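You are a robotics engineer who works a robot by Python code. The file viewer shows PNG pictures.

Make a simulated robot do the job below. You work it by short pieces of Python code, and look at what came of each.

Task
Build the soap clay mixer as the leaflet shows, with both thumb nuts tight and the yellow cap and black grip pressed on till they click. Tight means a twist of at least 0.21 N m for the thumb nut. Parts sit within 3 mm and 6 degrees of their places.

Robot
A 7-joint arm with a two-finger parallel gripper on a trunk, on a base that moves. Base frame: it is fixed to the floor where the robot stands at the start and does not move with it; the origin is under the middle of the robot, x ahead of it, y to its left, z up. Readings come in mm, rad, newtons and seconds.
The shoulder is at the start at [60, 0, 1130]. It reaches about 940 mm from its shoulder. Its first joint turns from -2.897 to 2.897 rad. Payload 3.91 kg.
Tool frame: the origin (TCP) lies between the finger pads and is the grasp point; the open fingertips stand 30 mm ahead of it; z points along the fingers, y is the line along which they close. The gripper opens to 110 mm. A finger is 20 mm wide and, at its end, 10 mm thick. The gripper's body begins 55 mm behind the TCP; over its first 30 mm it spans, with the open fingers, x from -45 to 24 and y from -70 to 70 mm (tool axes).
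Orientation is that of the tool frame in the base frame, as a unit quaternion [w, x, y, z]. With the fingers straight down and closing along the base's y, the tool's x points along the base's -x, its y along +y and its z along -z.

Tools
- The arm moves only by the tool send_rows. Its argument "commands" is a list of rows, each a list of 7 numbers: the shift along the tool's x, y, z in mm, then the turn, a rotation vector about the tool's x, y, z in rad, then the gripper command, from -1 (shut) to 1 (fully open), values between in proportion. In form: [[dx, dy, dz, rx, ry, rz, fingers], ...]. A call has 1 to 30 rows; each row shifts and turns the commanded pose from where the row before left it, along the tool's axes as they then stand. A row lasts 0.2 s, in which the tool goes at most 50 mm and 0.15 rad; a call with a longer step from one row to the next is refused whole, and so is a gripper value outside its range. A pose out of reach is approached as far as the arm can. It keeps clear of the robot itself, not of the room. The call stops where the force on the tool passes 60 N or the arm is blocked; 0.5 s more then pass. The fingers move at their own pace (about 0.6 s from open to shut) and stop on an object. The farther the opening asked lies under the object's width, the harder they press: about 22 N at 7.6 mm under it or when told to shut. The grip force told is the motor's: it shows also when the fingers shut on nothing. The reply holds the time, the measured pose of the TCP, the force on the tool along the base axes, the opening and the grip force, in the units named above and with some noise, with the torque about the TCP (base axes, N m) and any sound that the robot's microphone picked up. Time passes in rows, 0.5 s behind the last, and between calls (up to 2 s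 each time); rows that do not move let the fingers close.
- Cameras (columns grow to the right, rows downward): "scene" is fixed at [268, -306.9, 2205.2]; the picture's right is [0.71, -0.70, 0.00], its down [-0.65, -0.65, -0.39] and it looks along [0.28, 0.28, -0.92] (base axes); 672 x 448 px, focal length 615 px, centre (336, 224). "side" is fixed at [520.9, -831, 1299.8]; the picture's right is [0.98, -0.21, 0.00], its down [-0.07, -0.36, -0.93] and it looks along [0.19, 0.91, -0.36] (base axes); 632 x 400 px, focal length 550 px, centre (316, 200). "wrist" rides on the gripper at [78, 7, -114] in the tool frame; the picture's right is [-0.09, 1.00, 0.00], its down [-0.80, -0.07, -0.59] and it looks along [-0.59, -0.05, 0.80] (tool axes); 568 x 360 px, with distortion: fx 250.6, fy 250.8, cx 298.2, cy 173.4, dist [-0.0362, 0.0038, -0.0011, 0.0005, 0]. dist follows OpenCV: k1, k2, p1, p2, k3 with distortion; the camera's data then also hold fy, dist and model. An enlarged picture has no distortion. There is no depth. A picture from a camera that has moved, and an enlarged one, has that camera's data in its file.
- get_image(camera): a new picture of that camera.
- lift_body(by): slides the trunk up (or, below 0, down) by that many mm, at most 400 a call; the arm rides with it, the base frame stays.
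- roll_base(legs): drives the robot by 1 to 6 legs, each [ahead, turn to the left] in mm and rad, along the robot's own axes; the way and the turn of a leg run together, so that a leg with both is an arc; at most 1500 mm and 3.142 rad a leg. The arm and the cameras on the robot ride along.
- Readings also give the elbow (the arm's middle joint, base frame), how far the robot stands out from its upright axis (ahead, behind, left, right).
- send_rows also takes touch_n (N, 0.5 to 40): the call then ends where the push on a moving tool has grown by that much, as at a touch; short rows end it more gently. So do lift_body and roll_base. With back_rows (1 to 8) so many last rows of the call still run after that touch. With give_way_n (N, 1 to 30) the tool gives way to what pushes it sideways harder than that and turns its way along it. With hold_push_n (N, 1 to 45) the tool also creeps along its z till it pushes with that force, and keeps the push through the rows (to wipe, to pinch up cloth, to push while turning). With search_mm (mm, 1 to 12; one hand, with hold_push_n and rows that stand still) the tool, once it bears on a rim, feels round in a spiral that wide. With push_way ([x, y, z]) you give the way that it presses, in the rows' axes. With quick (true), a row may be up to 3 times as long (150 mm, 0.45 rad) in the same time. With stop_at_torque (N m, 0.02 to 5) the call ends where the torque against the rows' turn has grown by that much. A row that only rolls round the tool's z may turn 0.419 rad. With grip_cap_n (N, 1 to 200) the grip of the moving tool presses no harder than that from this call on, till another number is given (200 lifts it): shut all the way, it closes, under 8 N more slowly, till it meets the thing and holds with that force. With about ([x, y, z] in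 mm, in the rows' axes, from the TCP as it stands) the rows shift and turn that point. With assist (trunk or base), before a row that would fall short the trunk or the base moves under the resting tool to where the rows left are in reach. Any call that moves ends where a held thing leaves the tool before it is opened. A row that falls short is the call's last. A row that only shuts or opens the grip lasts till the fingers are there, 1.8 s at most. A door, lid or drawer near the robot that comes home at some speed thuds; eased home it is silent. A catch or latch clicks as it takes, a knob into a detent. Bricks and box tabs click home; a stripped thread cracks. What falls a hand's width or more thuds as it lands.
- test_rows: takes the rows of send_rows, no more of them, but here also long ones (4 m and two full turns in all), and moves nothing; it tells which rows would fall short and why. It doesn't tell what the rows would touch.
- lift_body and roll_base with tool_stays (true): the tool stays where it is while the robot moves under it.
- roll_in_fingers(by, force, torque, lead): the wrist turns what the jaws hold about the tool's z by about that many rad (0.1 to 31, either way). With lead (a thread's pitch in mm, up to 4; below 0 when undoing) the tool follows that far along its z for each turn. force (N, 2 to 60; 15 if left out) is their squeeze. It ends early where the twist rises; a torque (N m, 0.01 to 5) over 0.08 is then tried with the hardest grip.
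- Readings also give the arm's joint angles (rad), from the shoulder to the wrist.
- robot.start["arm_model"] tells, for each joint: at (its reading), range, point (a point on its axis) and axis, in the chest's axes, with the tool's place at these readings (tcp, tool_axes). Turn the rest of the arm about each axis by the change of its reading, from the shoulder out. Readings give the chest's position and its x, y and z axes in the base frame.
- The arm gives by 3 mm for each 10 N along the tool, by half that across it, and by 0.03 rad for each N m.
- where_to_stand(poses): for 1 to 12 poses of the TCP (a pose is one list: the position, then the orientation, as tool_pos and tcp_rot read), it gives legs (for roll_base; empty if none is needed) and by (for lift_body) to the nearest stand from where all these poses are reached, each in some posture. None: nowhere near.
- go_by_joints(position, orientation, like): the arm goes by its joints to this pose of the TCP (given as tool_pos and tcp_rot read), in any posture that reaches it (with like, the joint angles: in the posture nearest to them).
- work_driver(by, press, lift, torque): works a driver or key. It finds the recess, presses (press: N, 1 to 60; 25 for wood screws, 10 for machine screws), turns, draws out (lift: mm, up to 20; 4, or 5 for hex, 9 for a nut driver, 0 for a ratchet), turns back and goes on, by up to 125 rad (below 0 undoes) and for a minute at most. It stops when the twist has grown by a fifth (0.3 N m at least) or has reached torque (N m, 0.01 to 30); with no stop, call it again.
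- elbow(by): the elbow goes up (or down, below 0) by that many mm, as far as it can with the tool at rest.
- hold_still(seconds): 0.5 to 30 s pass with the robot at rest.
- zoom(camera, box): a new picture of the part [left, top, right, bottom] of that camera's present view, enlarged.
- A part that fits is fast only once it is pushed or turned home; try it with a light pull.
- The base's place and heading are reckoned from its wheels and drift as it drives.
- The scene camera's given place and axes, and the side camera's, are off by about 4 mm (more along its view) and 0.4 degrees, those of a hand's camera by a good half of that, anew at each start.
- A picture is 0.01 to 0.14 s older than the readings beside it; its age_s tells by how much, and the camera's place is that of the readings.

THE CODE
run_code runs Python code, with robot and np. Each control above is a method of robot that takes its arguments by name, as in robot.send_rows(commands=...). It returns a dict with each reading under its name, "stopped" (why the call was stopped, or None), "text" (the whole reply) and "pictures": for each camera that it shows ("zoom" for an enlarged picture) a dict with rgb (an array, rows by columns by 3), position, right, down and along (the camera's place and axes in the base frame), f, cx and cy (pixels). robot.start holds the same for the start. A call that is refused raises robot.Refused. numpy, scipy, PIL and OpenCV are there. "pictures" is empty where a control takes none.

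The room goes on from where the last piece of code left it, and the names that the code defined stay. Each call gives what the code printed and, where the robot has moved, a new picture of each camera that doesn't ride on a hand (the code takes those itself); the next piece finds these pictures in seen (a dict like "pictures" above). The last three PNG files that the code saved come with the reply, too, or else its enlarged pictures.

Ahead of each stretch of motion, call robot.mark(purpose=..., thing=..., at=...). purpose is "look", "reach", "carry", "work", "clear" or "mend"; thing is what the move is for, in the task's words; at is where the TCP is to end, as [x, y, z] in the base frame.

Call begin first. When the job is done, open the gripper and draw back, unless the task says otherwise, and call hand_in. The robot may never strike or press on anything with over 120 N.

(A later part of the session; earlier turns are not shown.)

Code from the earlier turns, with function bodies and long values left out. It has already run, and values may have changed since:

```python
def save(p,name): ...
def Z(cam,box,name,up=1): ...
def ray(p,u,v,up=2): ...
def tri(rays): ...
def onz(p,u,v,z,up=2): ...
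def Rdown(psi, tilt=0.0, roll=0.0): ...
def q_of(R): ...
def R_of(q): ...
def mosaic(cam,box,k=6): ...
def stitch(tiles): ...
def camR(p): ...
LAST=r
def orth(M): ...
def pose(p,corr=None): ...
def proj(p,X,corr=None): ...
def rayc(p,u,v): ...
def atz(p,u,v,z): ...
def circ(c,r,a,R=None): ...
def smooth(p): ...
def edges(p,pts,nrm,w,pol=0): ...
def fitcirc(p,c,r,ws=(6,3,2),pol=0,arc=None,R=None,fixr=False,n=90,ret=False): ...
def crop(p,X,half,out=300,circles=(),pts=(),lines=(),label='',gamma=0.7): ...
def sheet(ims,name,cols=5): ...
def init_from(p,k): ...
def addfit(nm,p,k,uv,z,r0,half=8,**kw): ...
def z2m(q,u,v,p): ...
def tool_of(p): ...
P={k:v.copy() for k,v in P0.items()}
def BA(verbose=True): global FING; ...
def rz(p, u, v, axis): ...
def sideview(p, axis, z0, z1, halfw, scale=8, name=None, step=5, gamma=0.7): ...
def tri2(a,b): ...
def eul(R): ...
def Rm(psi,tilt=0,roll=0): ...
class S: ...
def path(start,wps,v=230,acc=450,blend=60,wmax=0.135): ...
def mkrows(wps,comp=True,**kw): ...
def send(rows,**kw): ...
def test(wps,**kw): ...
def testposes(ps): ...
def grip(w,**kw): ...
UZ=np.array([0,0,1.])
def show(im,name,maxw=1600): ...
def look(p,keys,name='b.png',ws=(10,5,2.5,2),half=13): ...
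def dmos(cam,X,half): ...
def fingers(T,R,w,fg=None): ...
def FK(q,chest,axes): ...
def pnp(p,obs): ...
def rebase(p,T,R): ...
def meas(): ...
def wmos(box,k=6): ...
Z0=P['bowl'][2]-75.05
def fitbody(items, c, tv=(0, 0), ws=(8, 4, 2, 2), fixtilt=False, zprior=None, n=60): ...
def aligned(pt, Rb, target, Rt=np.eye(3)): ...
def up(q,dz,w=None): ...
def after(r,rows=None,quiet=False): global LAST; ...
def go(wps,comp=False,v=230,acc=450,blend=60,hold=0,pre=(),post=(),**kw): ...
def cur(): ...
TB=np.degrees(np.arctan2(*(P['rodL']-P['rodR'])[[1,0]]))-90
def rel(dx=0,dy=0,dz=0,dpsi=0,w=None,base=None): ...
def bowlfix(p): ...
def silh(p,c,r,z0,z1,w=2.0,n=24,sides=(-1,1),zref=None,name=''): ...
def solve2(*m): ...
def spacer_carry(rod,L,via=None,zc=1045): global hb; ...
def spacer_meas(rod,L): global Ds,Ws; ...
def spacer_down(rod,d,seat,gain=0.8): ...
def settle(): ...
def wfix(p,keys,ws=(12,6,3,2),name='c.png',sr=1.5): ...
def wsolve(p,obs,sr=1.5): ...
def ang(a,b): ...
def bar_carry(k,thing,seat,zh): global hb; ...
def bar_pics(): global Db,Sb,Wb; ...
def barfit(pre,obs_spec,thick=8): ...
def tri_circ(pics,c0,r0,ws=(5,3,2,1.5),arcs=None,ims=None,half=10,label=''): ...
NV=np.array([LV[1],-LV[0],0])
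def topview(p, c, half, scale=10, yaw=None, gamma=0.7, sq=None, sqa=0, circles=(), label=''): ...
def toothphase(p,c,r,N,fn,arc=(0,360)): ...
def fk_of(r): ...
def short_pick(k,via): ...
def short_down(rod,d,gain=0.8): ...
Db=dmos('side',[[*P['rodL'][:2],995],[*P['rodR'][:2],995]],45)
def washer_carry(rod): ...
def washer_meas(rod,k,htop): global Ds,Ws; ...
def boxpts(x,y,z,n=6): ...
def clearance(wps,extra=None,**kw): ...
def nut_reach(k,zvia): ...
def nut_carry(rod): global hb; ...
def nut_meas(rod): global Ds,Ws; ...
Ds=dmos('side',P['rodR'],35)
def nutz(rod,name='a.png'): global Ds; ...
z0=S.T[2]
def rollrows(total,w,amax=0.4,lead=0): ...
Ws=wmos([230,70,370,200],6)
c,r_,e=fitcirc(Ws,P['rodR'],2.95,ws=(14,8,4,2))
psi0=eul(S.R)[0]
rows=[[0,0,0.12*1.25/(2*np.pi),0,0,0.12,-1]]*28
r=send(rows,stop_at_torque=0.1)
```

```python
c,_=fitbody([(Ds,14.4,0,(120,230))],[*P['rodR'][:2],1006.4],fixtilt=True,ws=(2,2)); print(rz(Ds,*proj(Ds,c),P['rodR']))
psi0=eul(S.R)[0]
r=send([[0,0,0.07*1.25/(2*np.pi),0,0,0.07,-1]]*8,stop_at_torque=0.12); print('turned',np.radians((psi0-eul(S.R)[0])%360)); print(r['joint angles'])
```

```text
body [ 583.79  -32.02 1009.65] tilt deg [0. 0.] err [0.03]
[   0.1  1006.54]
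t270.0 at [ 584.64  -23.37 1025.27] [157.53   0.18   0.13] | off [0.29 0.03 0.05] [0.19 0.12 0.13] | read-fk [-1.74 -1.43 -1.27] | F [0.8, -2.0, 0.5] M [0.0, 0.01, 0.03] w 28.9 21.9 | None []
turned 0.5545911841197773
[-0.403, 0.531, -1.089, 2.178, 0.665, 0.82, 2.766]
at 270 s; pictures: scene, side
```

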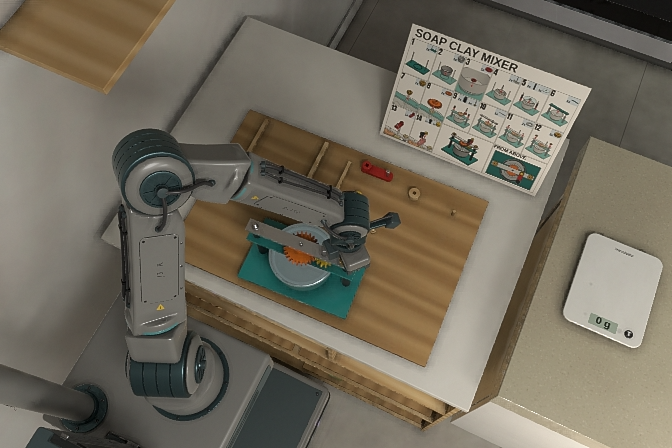

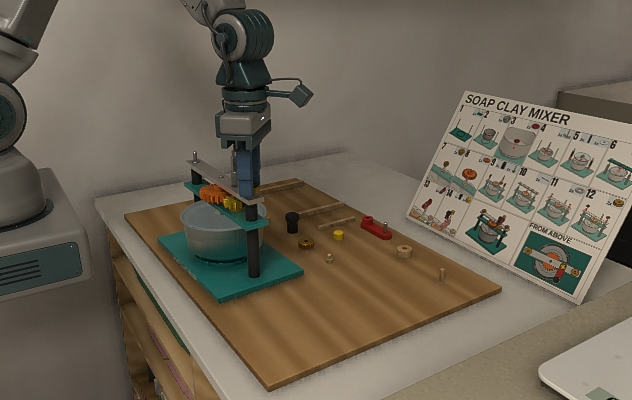

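```python
def regrip(back):
    w=39/55-1
    return send([[0,0,0,0,0,0,w]]*2+rollrows(-back,39)+[[0,0,0,0,0,0,-1]]*3)
r=regrip(4.7)
psi0=eul(S.R)[0]
r=send([[0,0,0.1*1.25/(2*np.pi),0,0,0.1,-1]]*30,stop_at_torque=0.1); print('turned',np.radians((psi0-eul(S.R)[0])%360)); print(r['text'])
nutz(P['rodR']); c,_=fitbody([(Ds,14.4,0,(120,230))],[*P['rodR'][:2],1006.4],fixtilt=True,ws=(2,2)); print(rz(Ds,*proj(Ds,c),P['rodR']))
```

```text
t274.6 at [ 584.76  -23.61 1026.45] [66.49 -0.1  -0.05] | off [ 0.41 -0.21  1.23] [-0.07  0.08 -0.2 ] | read-fk [-1.16  0.61 -1.75] | F [-0.8, -0.3, 0.5] M [0.02, 0.05, -0.01] w 28.9 21.7 | None ['mean force: [-0.57, 0.02, -0.04]']
t276.6 at [ 584.39  -23.11 1026.2 ] [42.49 -0.13 -0.13] | off [-0.06  0.34 -0.  ] [ 0.02  0.17 -1.24] | read-fk [-0.69  0.01 -1.6 ] | F [0.1, -1.3, 0.3] M [0.01, 0.0, -0.05] w 28.9 22.3 | stopped in row 5: the torque grew by the amount asked; the commanded pose is now the measured one []
turned 0.41886118924681687
t: 276.6
tool_pos: [583.7, -23.1, 1024.6]
tcp_rot: [-0.001, -0.362, 0.932, 0.001]
ft_force: [0.1, -1.3, 0.3]
moment: [0.01, 0.0, -0.05]
grip_width: 28.9
grip_force: 22.3
joint angles: [0.398, 0.297, -0.106, 2.176, 0.049, 0.674, -0.932]
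elbow: [341.7, 21.4, 1481.8]
joints allow a turn about the tool's z of: [4.887, -3.142]
trunk travel left (down, up): [-574.0, 36.0]
robot x, y, heading: [139.4, 14.1, 0.346]
stands out: [467.0, 256.0, 258.0, 258.0]
chest position: [138.6, 12.7, 1128.6]
chest axes: [[0.9403, 0.3404, 0.0], [-0.3404, 0.9403, 0.0], [0.0, 0.0, 1.0]]
stopped in row 5: the torque grew by the amount asked; the commanded pose is now the measured one
body [ 584.82  -13.02 1002.63] tilt deg [0. 0.] err [0.01]
[  -0.38 1006.37]
at 277 s; pictures: scene, side, a.png
```

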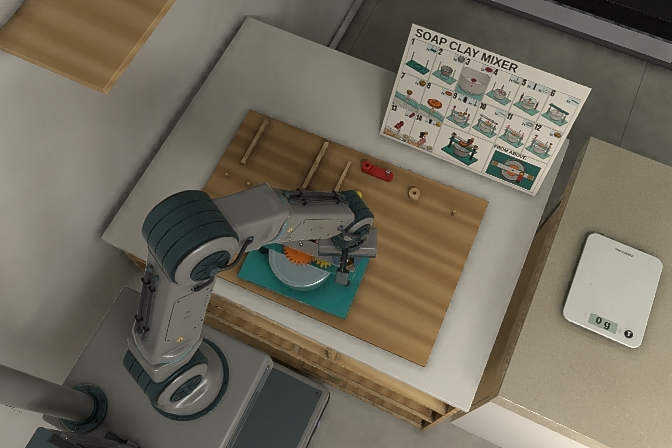

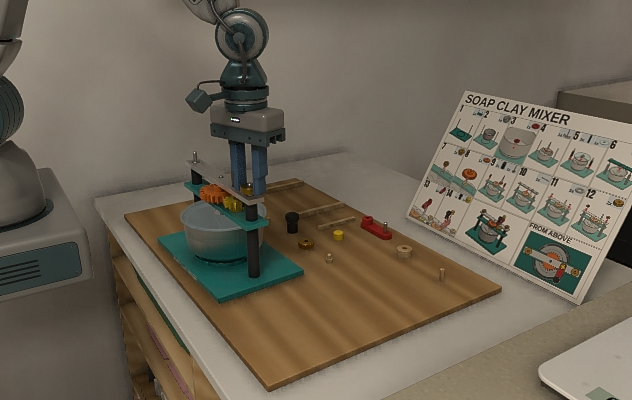

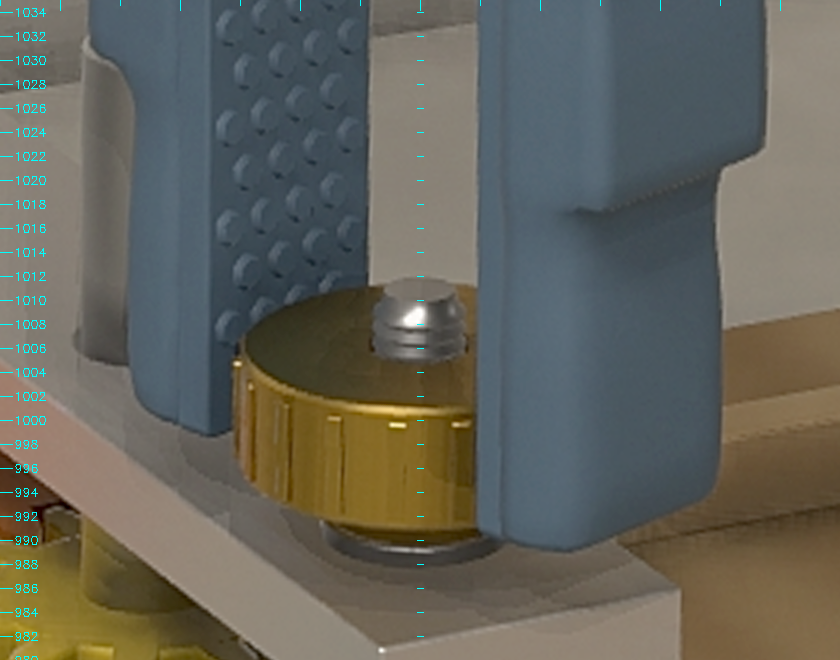

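```python
def tighten(target=0.28):
    m=LAST['moment'][2]; tot=0; step=0.09
    for i in range(12):
        n=max(1,int(np.ceil(step/0.03)))
        r=send([[0,0,0,0,0,step/n,-1]]*n,stop_at_torque=max(0.05,0.37-m)); tot+=step
        m2=r['moment'][2]; print('   total',round(tot,3),'Mz',m2)
        if r['stopped'] or m2>=target: return r
        k=max((m2-m)/step,0.3); step=float(np.clip((target+0.02-m2)/k,0.02,0.2)); m=m2
    return r
r=tighten()
```

```text
t277.5 at [ 584.8   -23.86 1026.63] [37.87 -0.09 -0.04] | off [ 0.41 -0.75  0.43] [-0.03 -0.09  0.54] | read-fk [-1.1   0.76 -2.03] | F [-0.3, 0.4, -0.5] M [0.03, -0.02, 0.14] w 28.9 22.3 | None []
   total 0.09 Mz 0.14
t278.3 at [ 584.61  -24.09 1026.45] [33.41 -0.16 -0.06] | off [ 0.22 -0.98  0.25] [-0.04 -0.02  0.42] | read-fk [-0.91  0.99 -1.85] | F [-0.2, -0.7, 0.2] M [0.01, 0.0, 0.19] w 28.9 21.5 | None []
   total 0.166 Mz 0.19
t279.7 at [ 585.25  -23.73 1026.97] [24.01 -0.01  0.04] | off [ 0.86 -0.62  0.77] [-0.05 -0.19  0.58] | read-fk [-1.25  0.73 -2.37] | F [-0.3, -0.9, 0.5] M [0.02, 0.01, 0.19] w 28.9 22.8 | None []
   total 0.333 Mz 0.19
t281.3 at [ 585.    -23.78 1026.2 ] [12.55 -0.12  0.03] | off [ 0.61 -0.67 -0.  ] [-0.05 -0.08  0.57] | read-fk [-0.6  -0.52 -0.6 ] | F [0.4, 0.2, -0.4] M [0.04, 0.0, 0.24] w 29.2 21.2 | None []
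   total 0.533 Mz 0.24
t282.9 at [ 585.12  -23.53 1026.13] [ 0.97 -0.02  0.09] | off [ 0.73 -0.42 -0.07] [-0.09 -0.17  0.45] | read-fk [-1.02 -0.97 -0.63] | F [0.4, -0.9, -0.4] M [0.01, 0.01, 0.15] w 29.5 21.5 | None []
   total 0.733 Mz 0.15
t284.5 at [ 584.2   -23.86 1026.55] [-10.59   0.03   0.26] | off [-0.19 -0.76  0.35] [-0.27 -0.17  0.35] | read-fk [-1.   -0.54 -1.25] | F [-0.5, -0.9, 0.7] M [0.03, 0.03, 0.11] w 29.0 21.9 | None []
   total 0.933 Mz 0.11
t286.1 at [ 584.85  -23.48 1026.77] [-21.99   0.02   0.18] | off [ 0.46 -0.37  0.56] [-0.18 -0.14  0.41] | read-fk [-1.35 -1.12 -1.47] | F [0.7, -0.2, 0.0] M [0.03, 0.01, 0.22] w 28.8 21.6 | None []
   total 1.133 Mz 0.22
t287.3 at [ 584.57  -24.3  1026.73] [-30.25   0.     0.15] | off [ 0.18 -1.19  0.53] [-0.14 -0.11  0.49] | read-fk [-0.97 -0.4  -1.43] | F [0.3, -0.5, -0.5] M [0.03, 0.03, 0.22] w 29.2 21.9 | None []
   total 1.278 Mz 0.22
t288.9 at [ 584.87  -23.87 1026.45] [-41.74  -0.02   0.15] | off [ 0.48 -0.76  0.25] [-0.1  -0.07  0.45] | read-fk [-1.17 -0.93 -1.15] | F [-0.2, 0.0, 0.4] M [0.01, -0.02, 0.16] w 29.2 22.2 | None []
   total 1.478 Mz 0.16
t290.5 at [ 584.68  -23.54 1026.28] [-53.09   0.01   0.16] | off [ 0.29 -0.43  0.08] [-0.1  -0.07  0.57] | read-fk [-1.28 -0.96 -0.98] | F [0.4, -0.3, 0.0] M [-0.01, 0.0, 0.2] w 28.9 21.7 | None []
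   total 1.678 Mz 0.2
t292.1 at [ 584.86  -23.53 1026.64] [-64.66   0.01   0.04] | off [ 0.47 -0.42  0.44] [-0.03 -0.16  0.45] | read-fk [-1.46 -1.07 -1.24] | F [-1.3, 0.1, 0.6] M [0.0, -0.03, 0.25] w 29.1 22.0 | None []
   total 1.878 Mz 0.25
t293.5 at [ 584.61  -23.96 1026.9 ] [-74.24  -0.04   0.02] | off [ 0.22 -0.85  0.7 ] [ 0.03 -0.16  0.42] | read-fk [-1.31 -0.44 -1.5 ] | F [0.1, -0.3, 0.3] M [0.0, 0.0, 0.19] w 29.2 21.7 | None []
   total 2.045 Mz 0.19
at 293 s; pictures: scene, side
```

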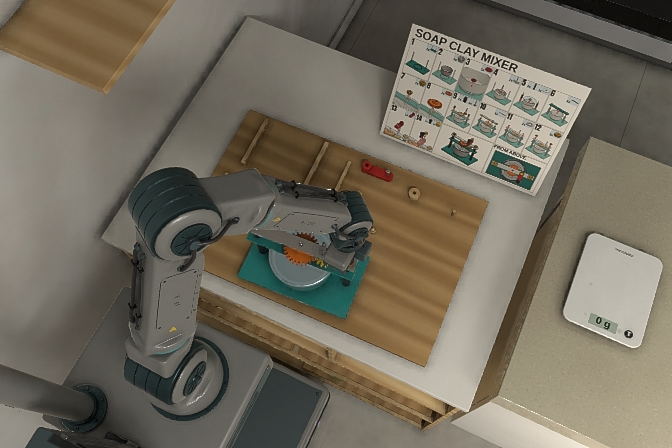

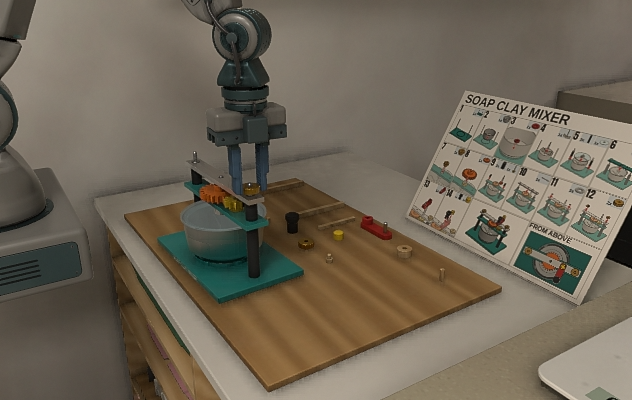

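```python
ms=[]
for i in range(4):
    r=robot.hold_still(seconds=0.5); ms.append(r['moment'][2])
print(ms); base=float(np.mean(ms[-3:]))
Wn0=wmos([250,120,345,185],6)
r=send([[0,0,0,0,0,0.05,-1]]*8,stop_at_torque=max(0.03,0.28-base)); print(base,r['stopped'],r['moment'])
Wn1=wmos([250,120,345,185],6)
cN=np.array([*P['rodR'][:2],1006.3])
sheet([topview(Wn0,cN,19,15),topview(Wn1,cN,19,15)],'a.png')
```

```text
[0.14, 0.1, 0.1, 0.05]
t298.2 at [ 584.55  -23.07 1026.18] [-97.04  -0.06   0.17] | off [ 0.16  0.04 -0.02] [ 0.08 -0.02  0.54] | read-fk [-1.15 -1.13 -0.88] | F [0.7, -0.2, 0.2] M [-0.01, 0.01, 0.15] w 29.2 21.8 | None []
0.08333333333333333 None [-0.01, 0.01, 0.15]
at 298 s; pictures: scene, side, a.png
```

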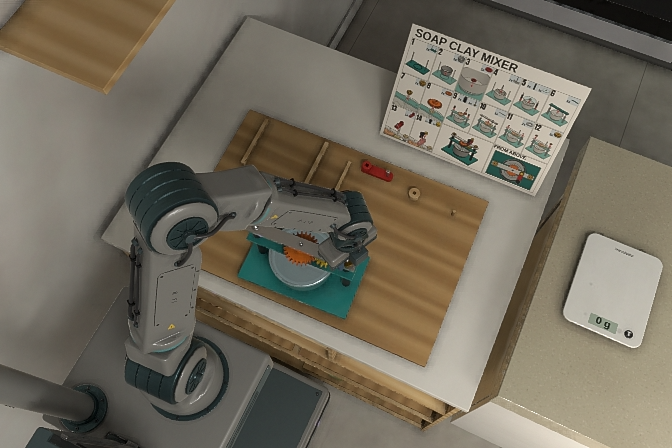

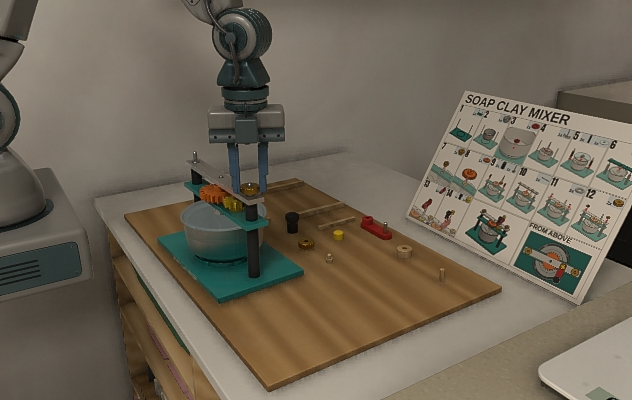

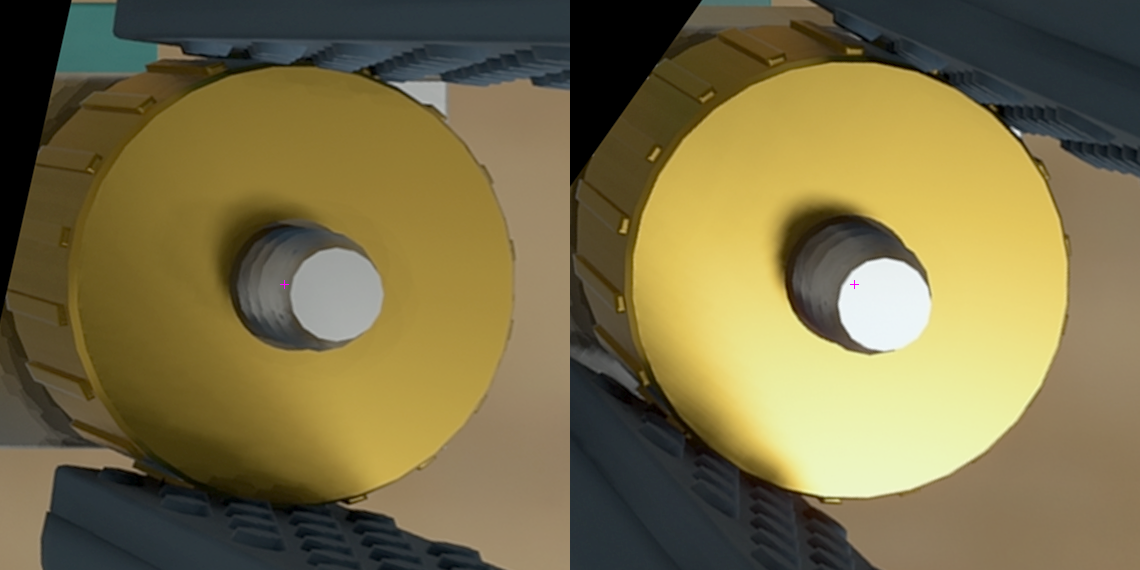

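```python
robot.hold_still(seconds=6)
ms=[]
for i in range(3):
    r=robot.hold_still(seconds=0.5); ms.append(r['moment'][2])
print(ms); after(r,[[0,0,0,0,0,0,-1]])
Wn0=wmos([250,120,345,185],6); psi0=eul(S.R)[0]
r=send([[0,0,0,0,0,0.052,-1]]*10,stop_at_torque=0.22); print(r['stopped'],r['moment'],'turned deg',psi0-eul(S.R)[0])
Wn1=wmos([250,120,345,185],6)
sheet([topview(Wn0,cN-1*UZ,19,15),topview(Wn1,cN-1*UZ,19,15)],'a.png')
```

```text
[0.02, 0.03, 0.06]
t305.7 at [ 584.48  -23.63 1026.32] [-97.52  -0.1    0.13] | off [ 0.09 -0.52  0.12] [ 0.11 -0.07  0.06] | read-fk [-1.08 -0.57 -1.02] | F [0.8, 0.7, 0.5] M [0.05, 0.11, 0.06] w 29.2 22.6 | None ['mean force: [-0.1, 0.14, 0.76]']
t309.2 at [ 585.15  -22.56 1026.48] [-126.96    0.17    0.03] | off [0.76 0.55 0.28] [-0.12 -0.06  0.41] | read-fk [-0.15 -0.44 -0.98] | F [1.1, 1.4, 1.0] M [0.02, 0.0, 0.24] w 29.4 21.6 | None []
None [0.02, 0.0, 0.24] turned deg 29.441680715953396
at 309 s; pictures: scene, side, a.png
```

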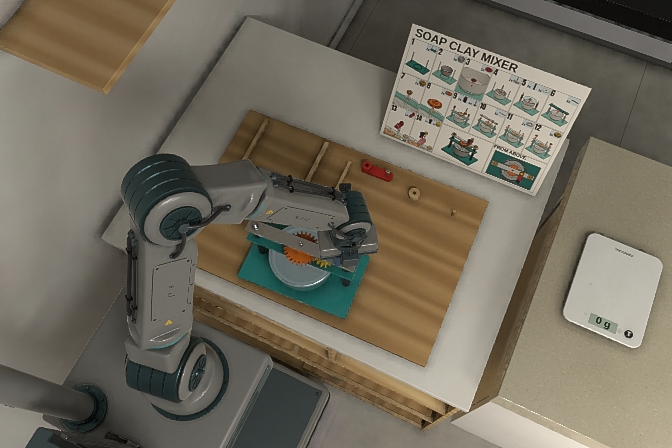

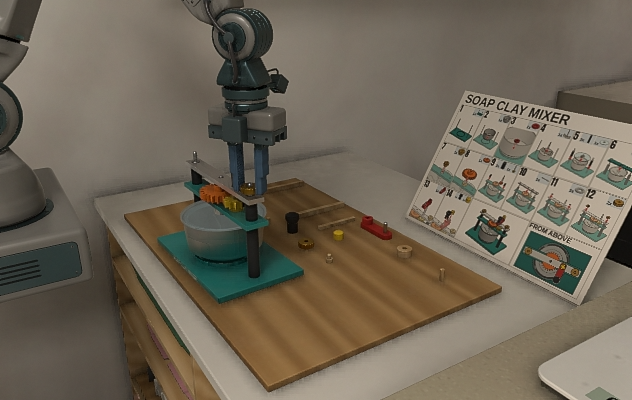

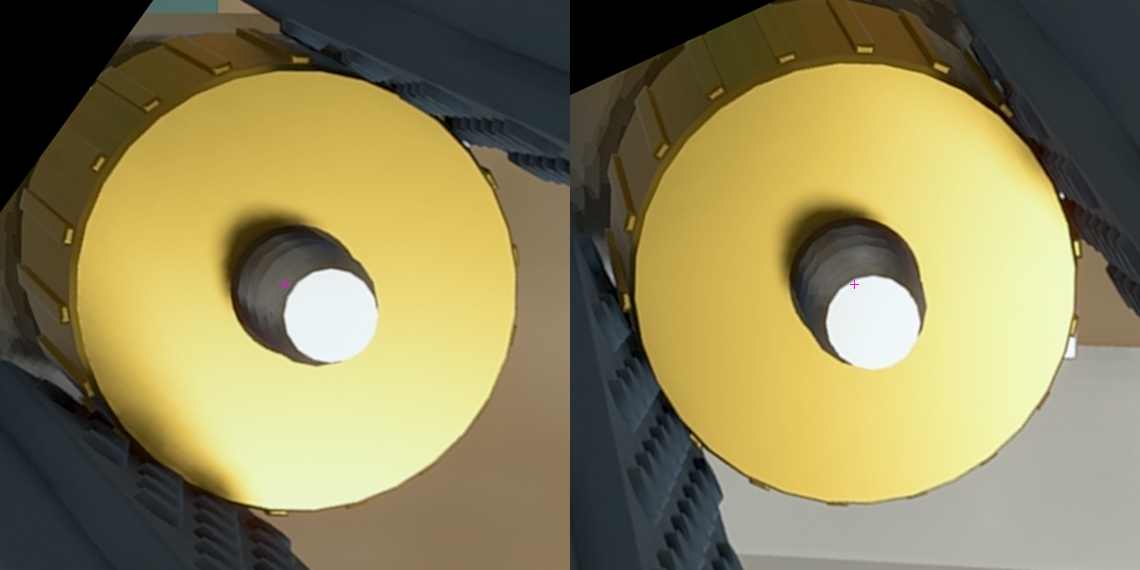

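```python
robot.mark(purpose='clear',thing='thumb nut',at=[584,-23,1062]); grip(39)
pl=P['nut1']; Gs=[pl[0],pl[1],pl[2]-9.5+30,TB,0,0,42]
robot.mark(purpose='reach',thing='thumb nut',at=[float(x) for x in Gs[:3]])
q=cur(); print(q)
wps=[[q[0],q[1],1068,q[3]+25,0,0,39],list(P['rodR'][:2]+NV[:2]*75)+[1062,-40,0,0,40],[*Gs[:2],1000,TB-3,0,0,42],Gs]
o_=clearance(wps,blend=[22,50,45]); assert o_['cam'][0]>12 and o_['body'][0]>12
r=go(wps,blend=[22,50,45],hold=2)
Ws=wmos([240,100,350,200],6); c,r_,e=fitcirc(Ws,pl,4.2,ws=(14,8,4,2)); print('in tool',S.R.T@(c-S.T),r_,e)
Sb=dmos('scene',[[*P['rodL'][:2],1000],[*P['rodR'][:2],1000]],45); Db=dmos('side',[[*P['rodL'][:2],1010],[*P['rodR'][:2],990]],50)
ims=[]
for k in('rodL','rodR'):
    c,r_,e=fitcirc(Db,P[k],2.95,ws=(3,2,1.5)); print(k,proj(Db,c)-proj(Db,P[k]),r_)
sheet([crop(Ws,pl,28,600,lines=fingers(S.T,S.R,r['grip_width'])),crop(Db,[555,48,1005],75,600)],'b.png')
```

```text
t309.7 at [ 585.08  -22.71 1026.51] [-127.09    0.16    0.03] | off [0.69 0.4  0.3 ] [-0.12 -0.07  0.29] | read-fk [-0.18 -0.39 -1.11] | F [-0.9, 0.8, -0.6] M [0.02, -0.02, 0.01] w 39.2 0.0 | None ['mean force: [0.78, 0.49, -0.1]']
[np.float64(584.5639574791339), np.float64(-23.008411999758522), np.float64(1026.2780691914058), np.float64(-127.31641369743336), np.float64(0.12065950344513081), np.float64(0.12532969888565396), 39.0]
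{'cam': (1.9, [694.0, 87.0, 876.0]), 'body': (30.0, [585.0, -23.0, 1027.0]), 'fing': (5.8, [585.0, -23.0, 1027.0])}
Traceback (most recent call last):
  File "code93", line 7, in <module>
    o_=clearance(wps,blend=[22,50,45]); assert o_['cam'][0]>12 and o_['body'][0]>12
                                               ^^^^^^^^^^^^^^^^^^^^^^^^^^^^^^^^^^^^
AssertionError
at 310 s; pictures: scene, side
```

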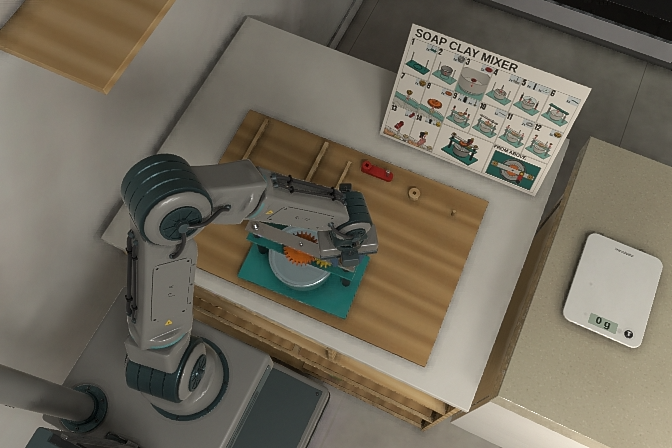

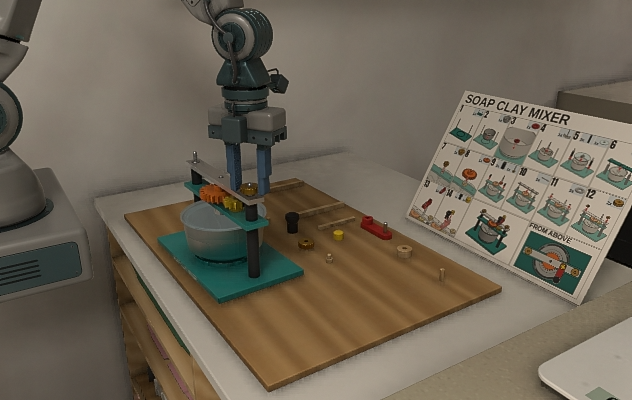

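```python
Gs=[pl[0],pl[1],pl[2]-9.5+30,-35,0,0,42]; q=cur()
wps=[[q[0],q[1],1068,q[3]+12,0,0,39],list(P['rodR'][:2]+NV[:2]*75)+[1062,-80,0,0,40],[*Gs[:2],1000,-40,0,0,42],Gs]
o_=clearance(wps,blend=[22,50,45]); assert o_['cam'][0]>12 and o_['body'][0]>12
r=go(wps,blend=[22,50,45],hold=2)
Ws=wmos([240,100,350,200],6); c,r_,e=fitcirc(Ws,pl,4.2,ws=(14,8,4,2)); print('in tool',S.R.T@(c-S.T),r_,e)
Db=dmos('side',[[*P['rodL'][:2],1010],[*P['rodR'][:2],990]],50)
for k in('rodL','rodR'):
    c,r_,e=fitcirc(Db,P[k],2.95,ws=(3,2,1.5)); print(k,proj(Db,c)-proj(Db,P[k]),r_)
sheet([crop(Ws,pl,28,600,lines=fingers(S.T,S.R,r['grip_width'])),crop(Db,[555,48,1005],75,600)],'b.png')
```

```text
{'cam': (47.3, [694.0, 87.0, 867.0]), 'body': (20.2, [694.0, 87.0, 872.0]), 'fing': (6.4, [585.0, -23.0, 1027.0])}
t313.8 at [694.88  86.97 868.  ] [-34.8    0.04   0.05] | off [1.   0.06 0.57] [-0.07 -0.    0.2 ] | read-fk [-0.78 -0.17 -0.5 ] | F [-0.3, 1.0, -0.6] M [0.02, -0.02, 0.0] w 41.4 0.0 | None ['mean force: [0.16, -0.21, -0.01]']
in tool [ 0.78 -0.27 21.07] 4.349407013276265 0.07251374968685322
rodL [-0.08 -0.08] 2.939703806716897
rodR [-0.12  0.32] 3.183338358860431
at 314 s; pictures: scene, side, b.png
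```

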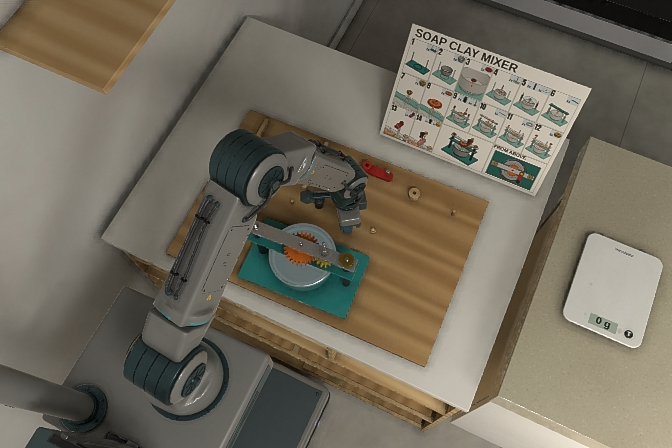

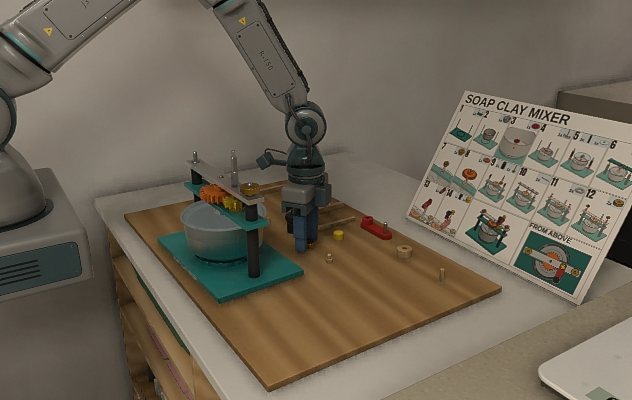

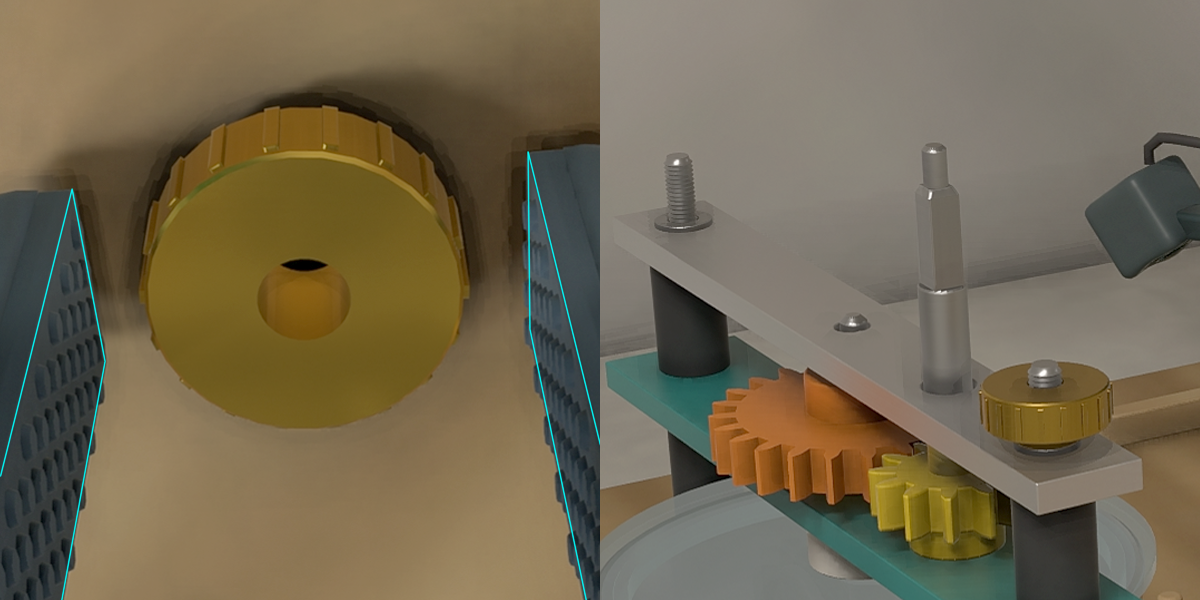

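```python
r=send([[0.6,0,0.5,0,0,0,37/55-1],[0,0,0,0,0,0,-1],[0,0,0,0,0,0,-1]])
hb=S.T[2]-Z0; rod=P['rodL']+[0,0.15,0]; o=[TB+90,0,0,0]
robot.mark(purpose='carry',thing='thumb nut',at=[float(rod[0]),float(rod[1]),float(rod[2]+hb)])
q=cur()
wps=[[q[0],q[1],1020,q[3]+15,0,0,0],list(rod[:2]+NV[:2]*70)+[1072,70,0,0,0],[rod[0],rod[1],1070]+o,[rod[0],rod[1],rod[2]+3.5+hb]+o]
o_=clearance(wps,extra=boxpts((-15,15),(-15,15),(hb-14,hb)),blend=[60,40,14]); assert o_['cam'][0]>12 and o_['body'][0]>12
r=go(wps,blend=[60,40,14],v=200,acc=350,hold=2)
Ws=wmos([230,70,370,200],6); Ds=dmos('side',rod+8*UZ,35)
cn,Rn=fitbody([(Ws,4.25,0,None),(Ws,14.4,0,(40,185)),(Ds,14.4,0,(235,330)),(Ds,4.25,0,None)],S.T-(hb-14.2)*UZ,fixtilt=True,ws=(3,2,2)); print('nut - rod',cn-rod,'in tool',S.R.T@(cn-S.T))
sheet([crop(Ws,cn,22,600,circles=[(cn,4.25),(cn,14.4),([*rod[:2],992.4],8)]),crop(Ds,rod+6*UZ,25,600,circles=[(cn,14.4),(cn-14*UZ,8),(rod,2.95)],lines=fingers(S.T,S.R,LAST['grip_width']))],'b.png')
```

```text
t315.0 at [693.72  86.91 867.13] [-34.84  -0.03   0.07] | off [ 0.08 -0.36  0.05] [-0.02  0.06  0.12] | read-fk [-1.92  0.79 -0.23] | F [-0.6, 1.5, 1.3] M [0.0, 0.03, 0.0] w 29.0 22.0 | None ['mean force: [-0.78, 1.33, 1.97]']
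{'cam': (46.7, [694.0, 87.0, 882.0]), 'body': (20.2, [694.0, 87.0, 869.0]), 'fing': (7.8, [502.0, 170.0, 1049.0]), 'held': (3.4, [502.0, 170.0, 1049.0])}
t320.3 at [ 502.29  169.27 1047.67] [112.96   0.08   0.  ] | off [ 0.73 -0.51 -1.09] [ 0.08  0.03 -0.26] | read-fk [-1.59  1.23 -0.57] | F [0.0, 0.0, -1.4] M [-0.02, -0.01, 0.03] w 29.0 22.4 | None ['mean force: [0.36, -0.57, -0.89]']
body [ 502.61  168.18 1027.42] tilt deg [0. 0.] err [0.16, 0.08, 0.01, 0.22]
nut - rod [ 1.06 -1.6  16.55] in tool [ 1.16  0.13 20.25]
at 320 s; pictures: scene, side, b.png
```

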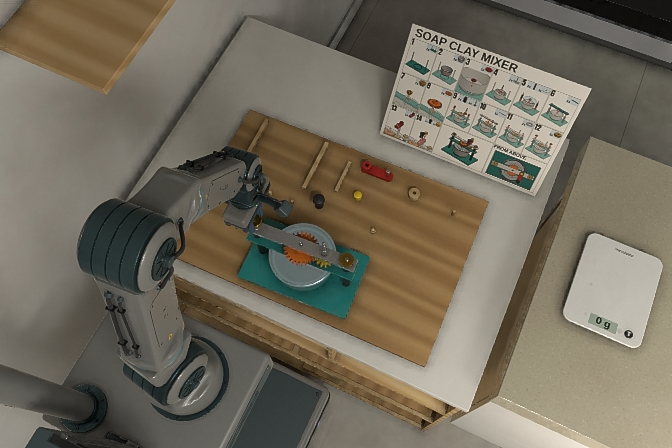

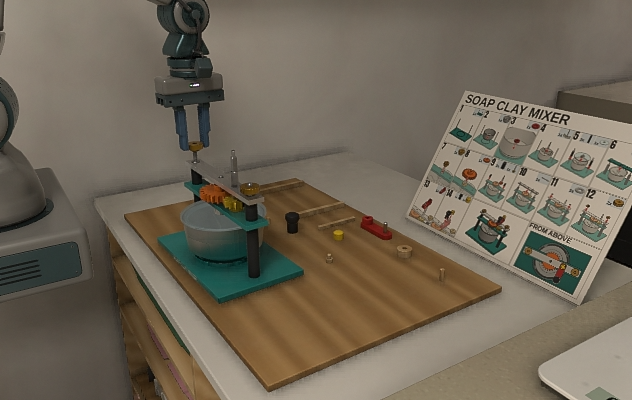

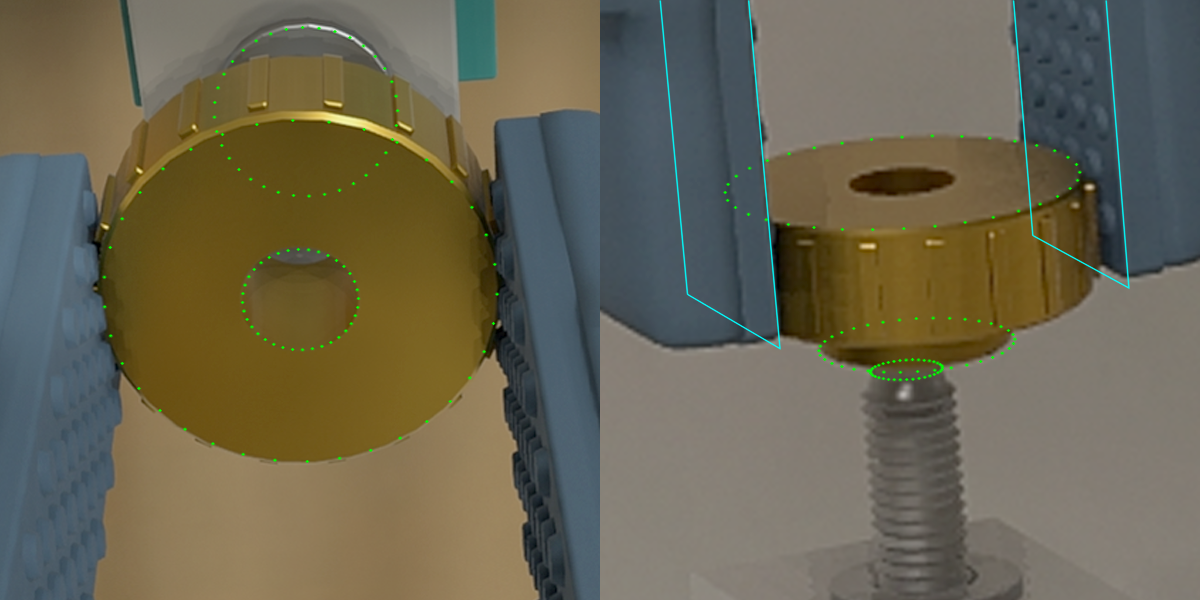

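```python
b=rel(-0.55,0.9); z0=S.T[2]+0.85
r=go([up(b,-1.5),up(b,-18)],v=10,acc=100,blend=1,touch_n=3); print('sank',z0-S.T[2],'nut top',cn[2]-(z0-S.T[2]))
nutz(P['rodL']); print(r['text'])
```

```text
t322.9 at [ 501.58  170.34 1032.12] [112.9    0.09   0.08] | off [ 0.39 -0.21  0.  ] [ 0.1  -0.05 -0.27] | read-fk [-1.58 -0.24  0.28] | F [0.5, -0.2, 0.3] M [0.0, 0.0, 0.02] w 29.0 22.1 | stopped in row 10: the force on the tool changed by as much as was asked; the commanded pose now lies on the row's line, as far along as the tool got []
sank 16.3979351435828 nut top 1011.0194205268235
t: 322.9
tool_pos: [500.0, 170.1, 1032.4]
tcp_rot: [0.0, 0.834, -0.552, 0.0]
ft_force: [0.5, -0.2, 0.3]
moment: [0.0, 0.0, 0.02]
grip_width: 29.0
grip_force: 22.1
joint angles: [0.155, 0.168, 0.243, 2.351, -0.066, 0.627, -1.485]
elbow: [289.9, 60.9, 1498.1]
joints allow a turn about the tool's z of: [4.712, -2.618]
trunk travel left (down, up): [-574.0, 36.0]
robot x, y, heading: [139.4, 14.1, 0.346]
stands out: [451.0, 256.0, 258.0, 258.0]
chest position: [138.6, 12.8, 1128.6]
chest axes: [[0.9403, 0.3404, 0.0], [-0.3404, 0.9403, 0.0], [0.0, 0.0, 1.0]]
stopped in row 10: the force on the tool changed by as much as was asked; the commanded pose now lies on the row's line, as far along as the tool got
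at 323 s; pictures: scene, side, a.png
```

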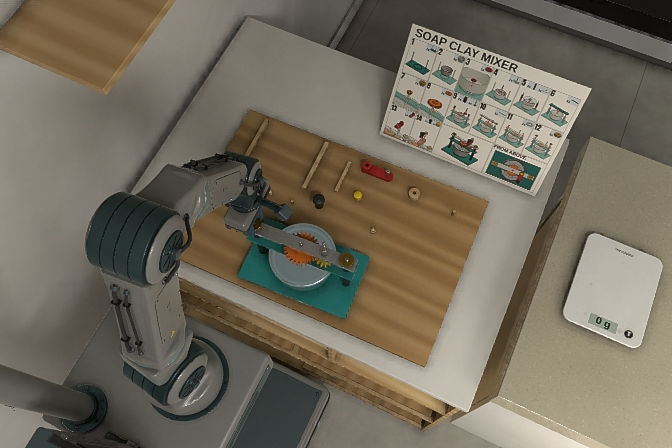

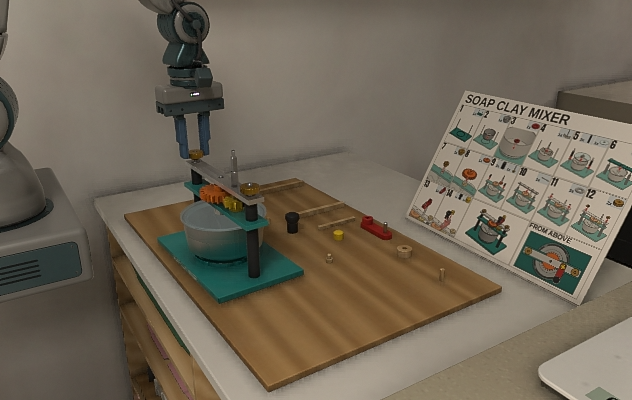

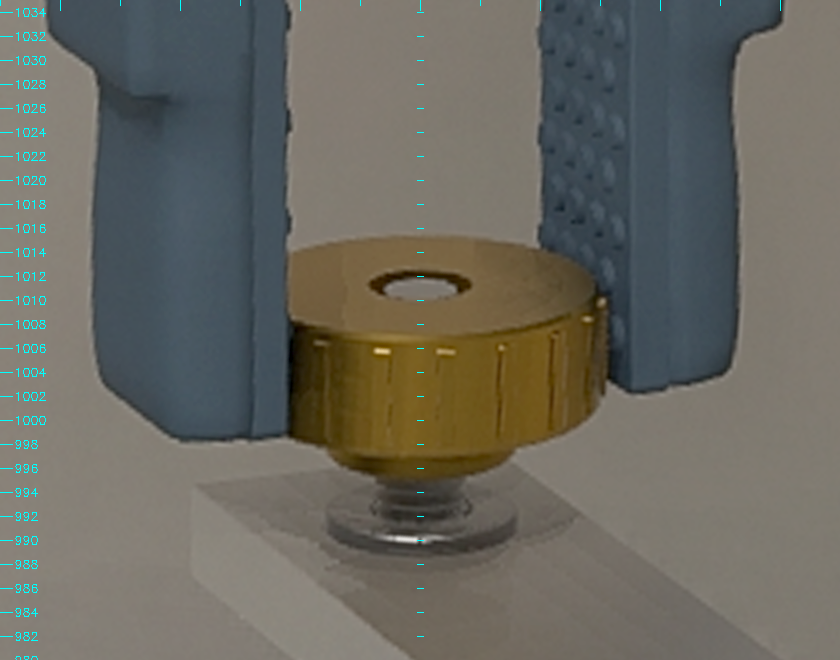

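```python
robot.mark(purpose='work',thing='thumb nut',at=[501.6,169.8,1027.])
def nuttop(rod):
    global Ds
    Ds=dmos('side',rod,30); psi=eul(S.R)[0]
    c,r_,e=fitcirc(Ds,[*rod[:2],S.T[2]-NH],14.4,ws=(3,2),fixr=True,arc=[(psi+180-45,psi+180+45),(psi-45,psi+45)]); z=rz(Ds,*proj(Ds,c),rod); print('   nut top',z,e); return z[1]
NH=S.T[2]-1011.3
rows=rollrows(3.7,0,amax=0.33,lead=1.25)
for i in range(3): rows[i][2]+=0.25
T0,R0c=S.cT.copy(),S.cR.copy(); ab=np.array([0.6,0,0])
try:
    r=robot.send_rows(commands=rows,about=[0.6,0,0],stop_at_torque=0.15); after(r,rows); S.cT=S.cT+R0c@ab-S.cR@ab
except robot.Refused as ex:
    print('refused',ex)
print(LAST['joint angles']); nutz(P['rodL']); nuttop(P['rodL'])
```

```text
t325.9 at [ 502.01  168.94 1031.57] [-98.84   0.16   0.04] | off [ 0.72 -1.56  0.94] [-0.19  0.07  0.04] | read-fk [-2.01 -0.74 -0.57] | F [0.2, -4.0, 3.5] M [-0.06, 0.01, 0.02] w 29.0 21.5 | None []
[-0.333, 0.173, -0.281, 2.349, 0.077, 0.63, 2.066]
   nut top [  -0.14 1010.53] 0.08216691002024883
at 326 s; pictures: scene, side, a.png
```

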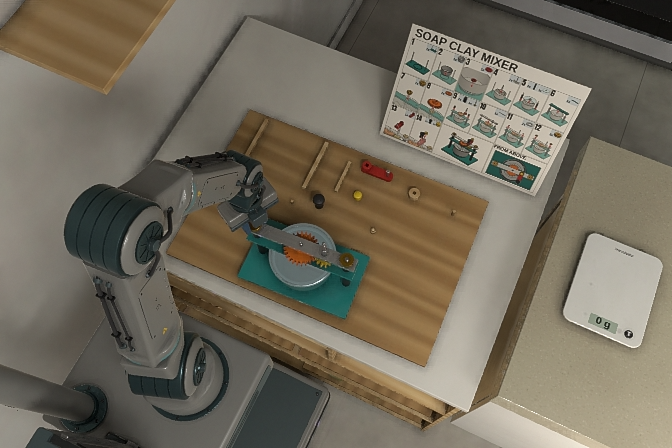

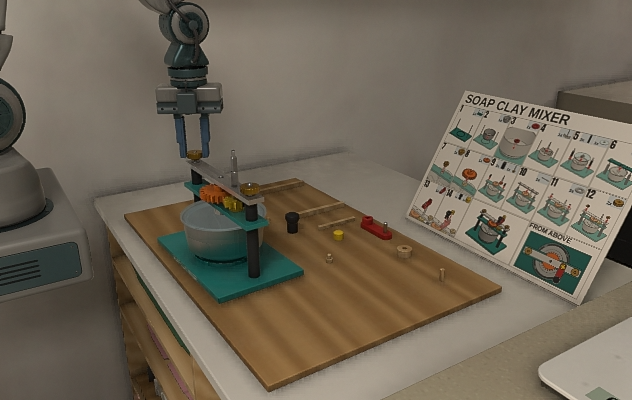

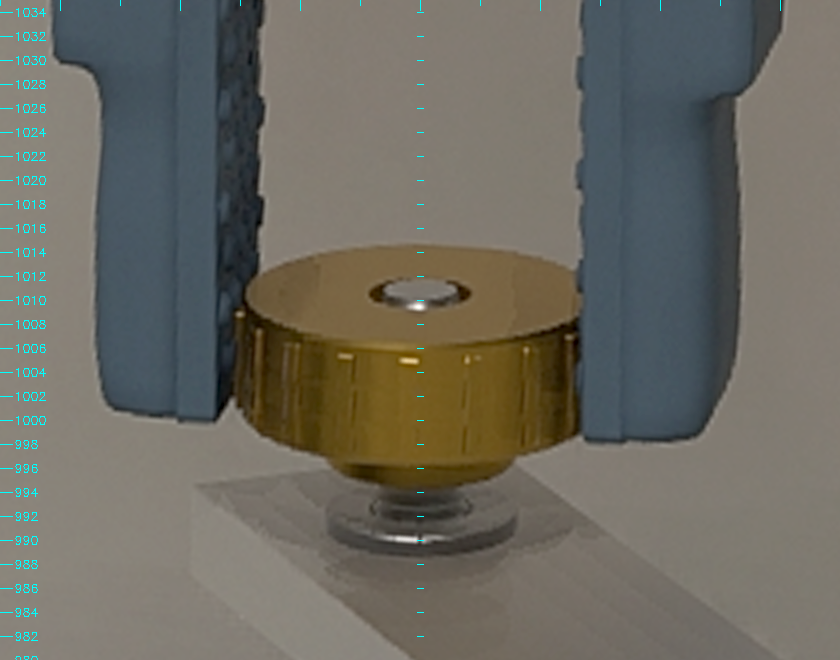

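```python
def stroke(back,fwd,shift=None,amax=0.4):
    w=39/55-1; rows=[[0,0,0,0,0,0,w]]
    if shift is not None: rows.append([float(x) for x in S.cR.T@shift]+[0,0,0,w])
    else: rows.append([0,0,0,0,0,0,w])
    r=send(rows+rollrows(-back,39)+[[0,0,0,0,0,0,-1]]*2)
    if r['stopped'] or not 27.5<r['grip_width']<31: return r,False
    r=send(rollrows(fwd,0,amax=amax,lead=1.25),stop_at_torque=0.12)
    return r,not r['stopped'] and np.linalg.norm(r['ft_force'])<8
print(S.cT)
sh=np.array([501.55,169.7,1010.5+20.2])-S.cT
for i in range(4):
    r,ok=stroke(4.5,4.5,sh if i==0 else None); z=nuttop(P['rodL']); print(r['joint angles'])
    if not ok: break
nutz(P['rodL'])
```

```text
[ 501.43  169.36 1030.63]
t330.6 at [ 501.46  169.23 1029.83] [159.23   0.19   0.03] | off [-0.09 -0.47 -0.87] [0.06 0.17 0.28] | read-fk [-0.76 -0.63 -0.63] | F [1.0, 0.8, 0.7] M [0.0, -0.02, -0.01] w 28.9 22.3 | None ['mean force: [0.55, -0.25, 0.08]']
t333.8 at [ 502.03  169.76 1029.42] [-98.9    0.14   0.04] | off [ 0.5   0.18 -0.16] [-0.18  0.03 -0.08] | read-fk [-2.13 -1.06 -1.32] | F [-0.4, -1.2, -0.2] M [0.01, -0.01, 0.01] w 28.9 22.3 | None []
   nut top [   1.29 1009.03] 0.4319875412219678
[-0.335, 0.178, -0.283, 2.351, 0.082, 0.623, 2.063]
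t338.1 at [ 502.06  169.63 1029.54] [159.21   0.01  -0.11] | off [ 0.41  0.   -0.01] [-0.12  0.01  0.22] | read-fk [-1.96 -1.23 -1.04] | F [-0.3, -0.9, -0.7] M [-0.03, 0.0, 0.03] w 28.8 22.4 | None ['mean force: [0.18, -1.31, 0.38]']
t341.2 at [ 502.19  169.58 1028.77] [-98.94   0.    -0.16] | off [ 0.44 -0.05  0.12] [-0.02 -0.2  -0.14] | read-fk [-2.39 -0.98 -1.07] | F [0.1, 0.1, 0.1] M [0.02, 0.0, 0.02] w 28.8 21.8 | None []
   nut top [  -0.07 1008.76] 0.18166362232722072
[-0.337, 0.178, -0.286, 2.354, 0.084, 0.616, 2.061]
t345.7 at [ 501.58  170.07 1028.  ] [159.22  -0.07  -0.23] | off [-0.28  0.46 -0.67] [-0.23  0.02  0.21] | read-fk [-1.28 -0.17  0.2 ] | F [-0.6, -0.9, -1.3] M [0.02, 0.0, 0.01] w 29.2 22.3 | None ['mean force: [-0.49, -0.32, 0.06]']
t348.7 at [ 501.16  169.78 1027.04] [-98.82  -0.01   0.08] | off [-0.63  0.05 -0.57] [ 0.08  0.07 -0.03] | read-fk [ 0.24 -1.38  0.86] | F [-0.1, 0.6, 0.3] M [0.0, -0.01, 0.04] w 29.2 22.0 | None []
   nut top [  -0.22 1006.15] 0.23612558042368553
[-0.339, 0.182, -0.288, 2.356, 0.091, 0.614, 2.053]
t353.1 at [ 502.04  168.87 1027.01] [159.17  -0.05  -0.21] | off [ 0.4  -0.87 -0.46] [-0.17  0.01  0.13] | read-fk [-1.44  0.73 -0.11] | F [-0.4, -1.8, 0.3] M [0.04, -0.02, 0.01] w 29.1 21.7 | None ['mean force: [-0.77, -0.99, 0.06]']
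t356.1 at [ 501.89  169.66 1025.54] [-98.81  -0.02   0.04] | off [ 0.15  0.13 -0.92] [ 0.1   0.01 -0.05] | read-fk [-1.19 -0.76 -0.14] | F [-0.9, -0.1, 0.1] M [0.04, -0.05, 0.02] w 29.1 22.1 | None []
   nut top [   3.22 1004.74] 0.1807860758194508
[-0.344, 0.187, -0.295, 2.356, 0.096, 0.609, 2.047]
at 356 s; pictures: scene, side, a.png
```

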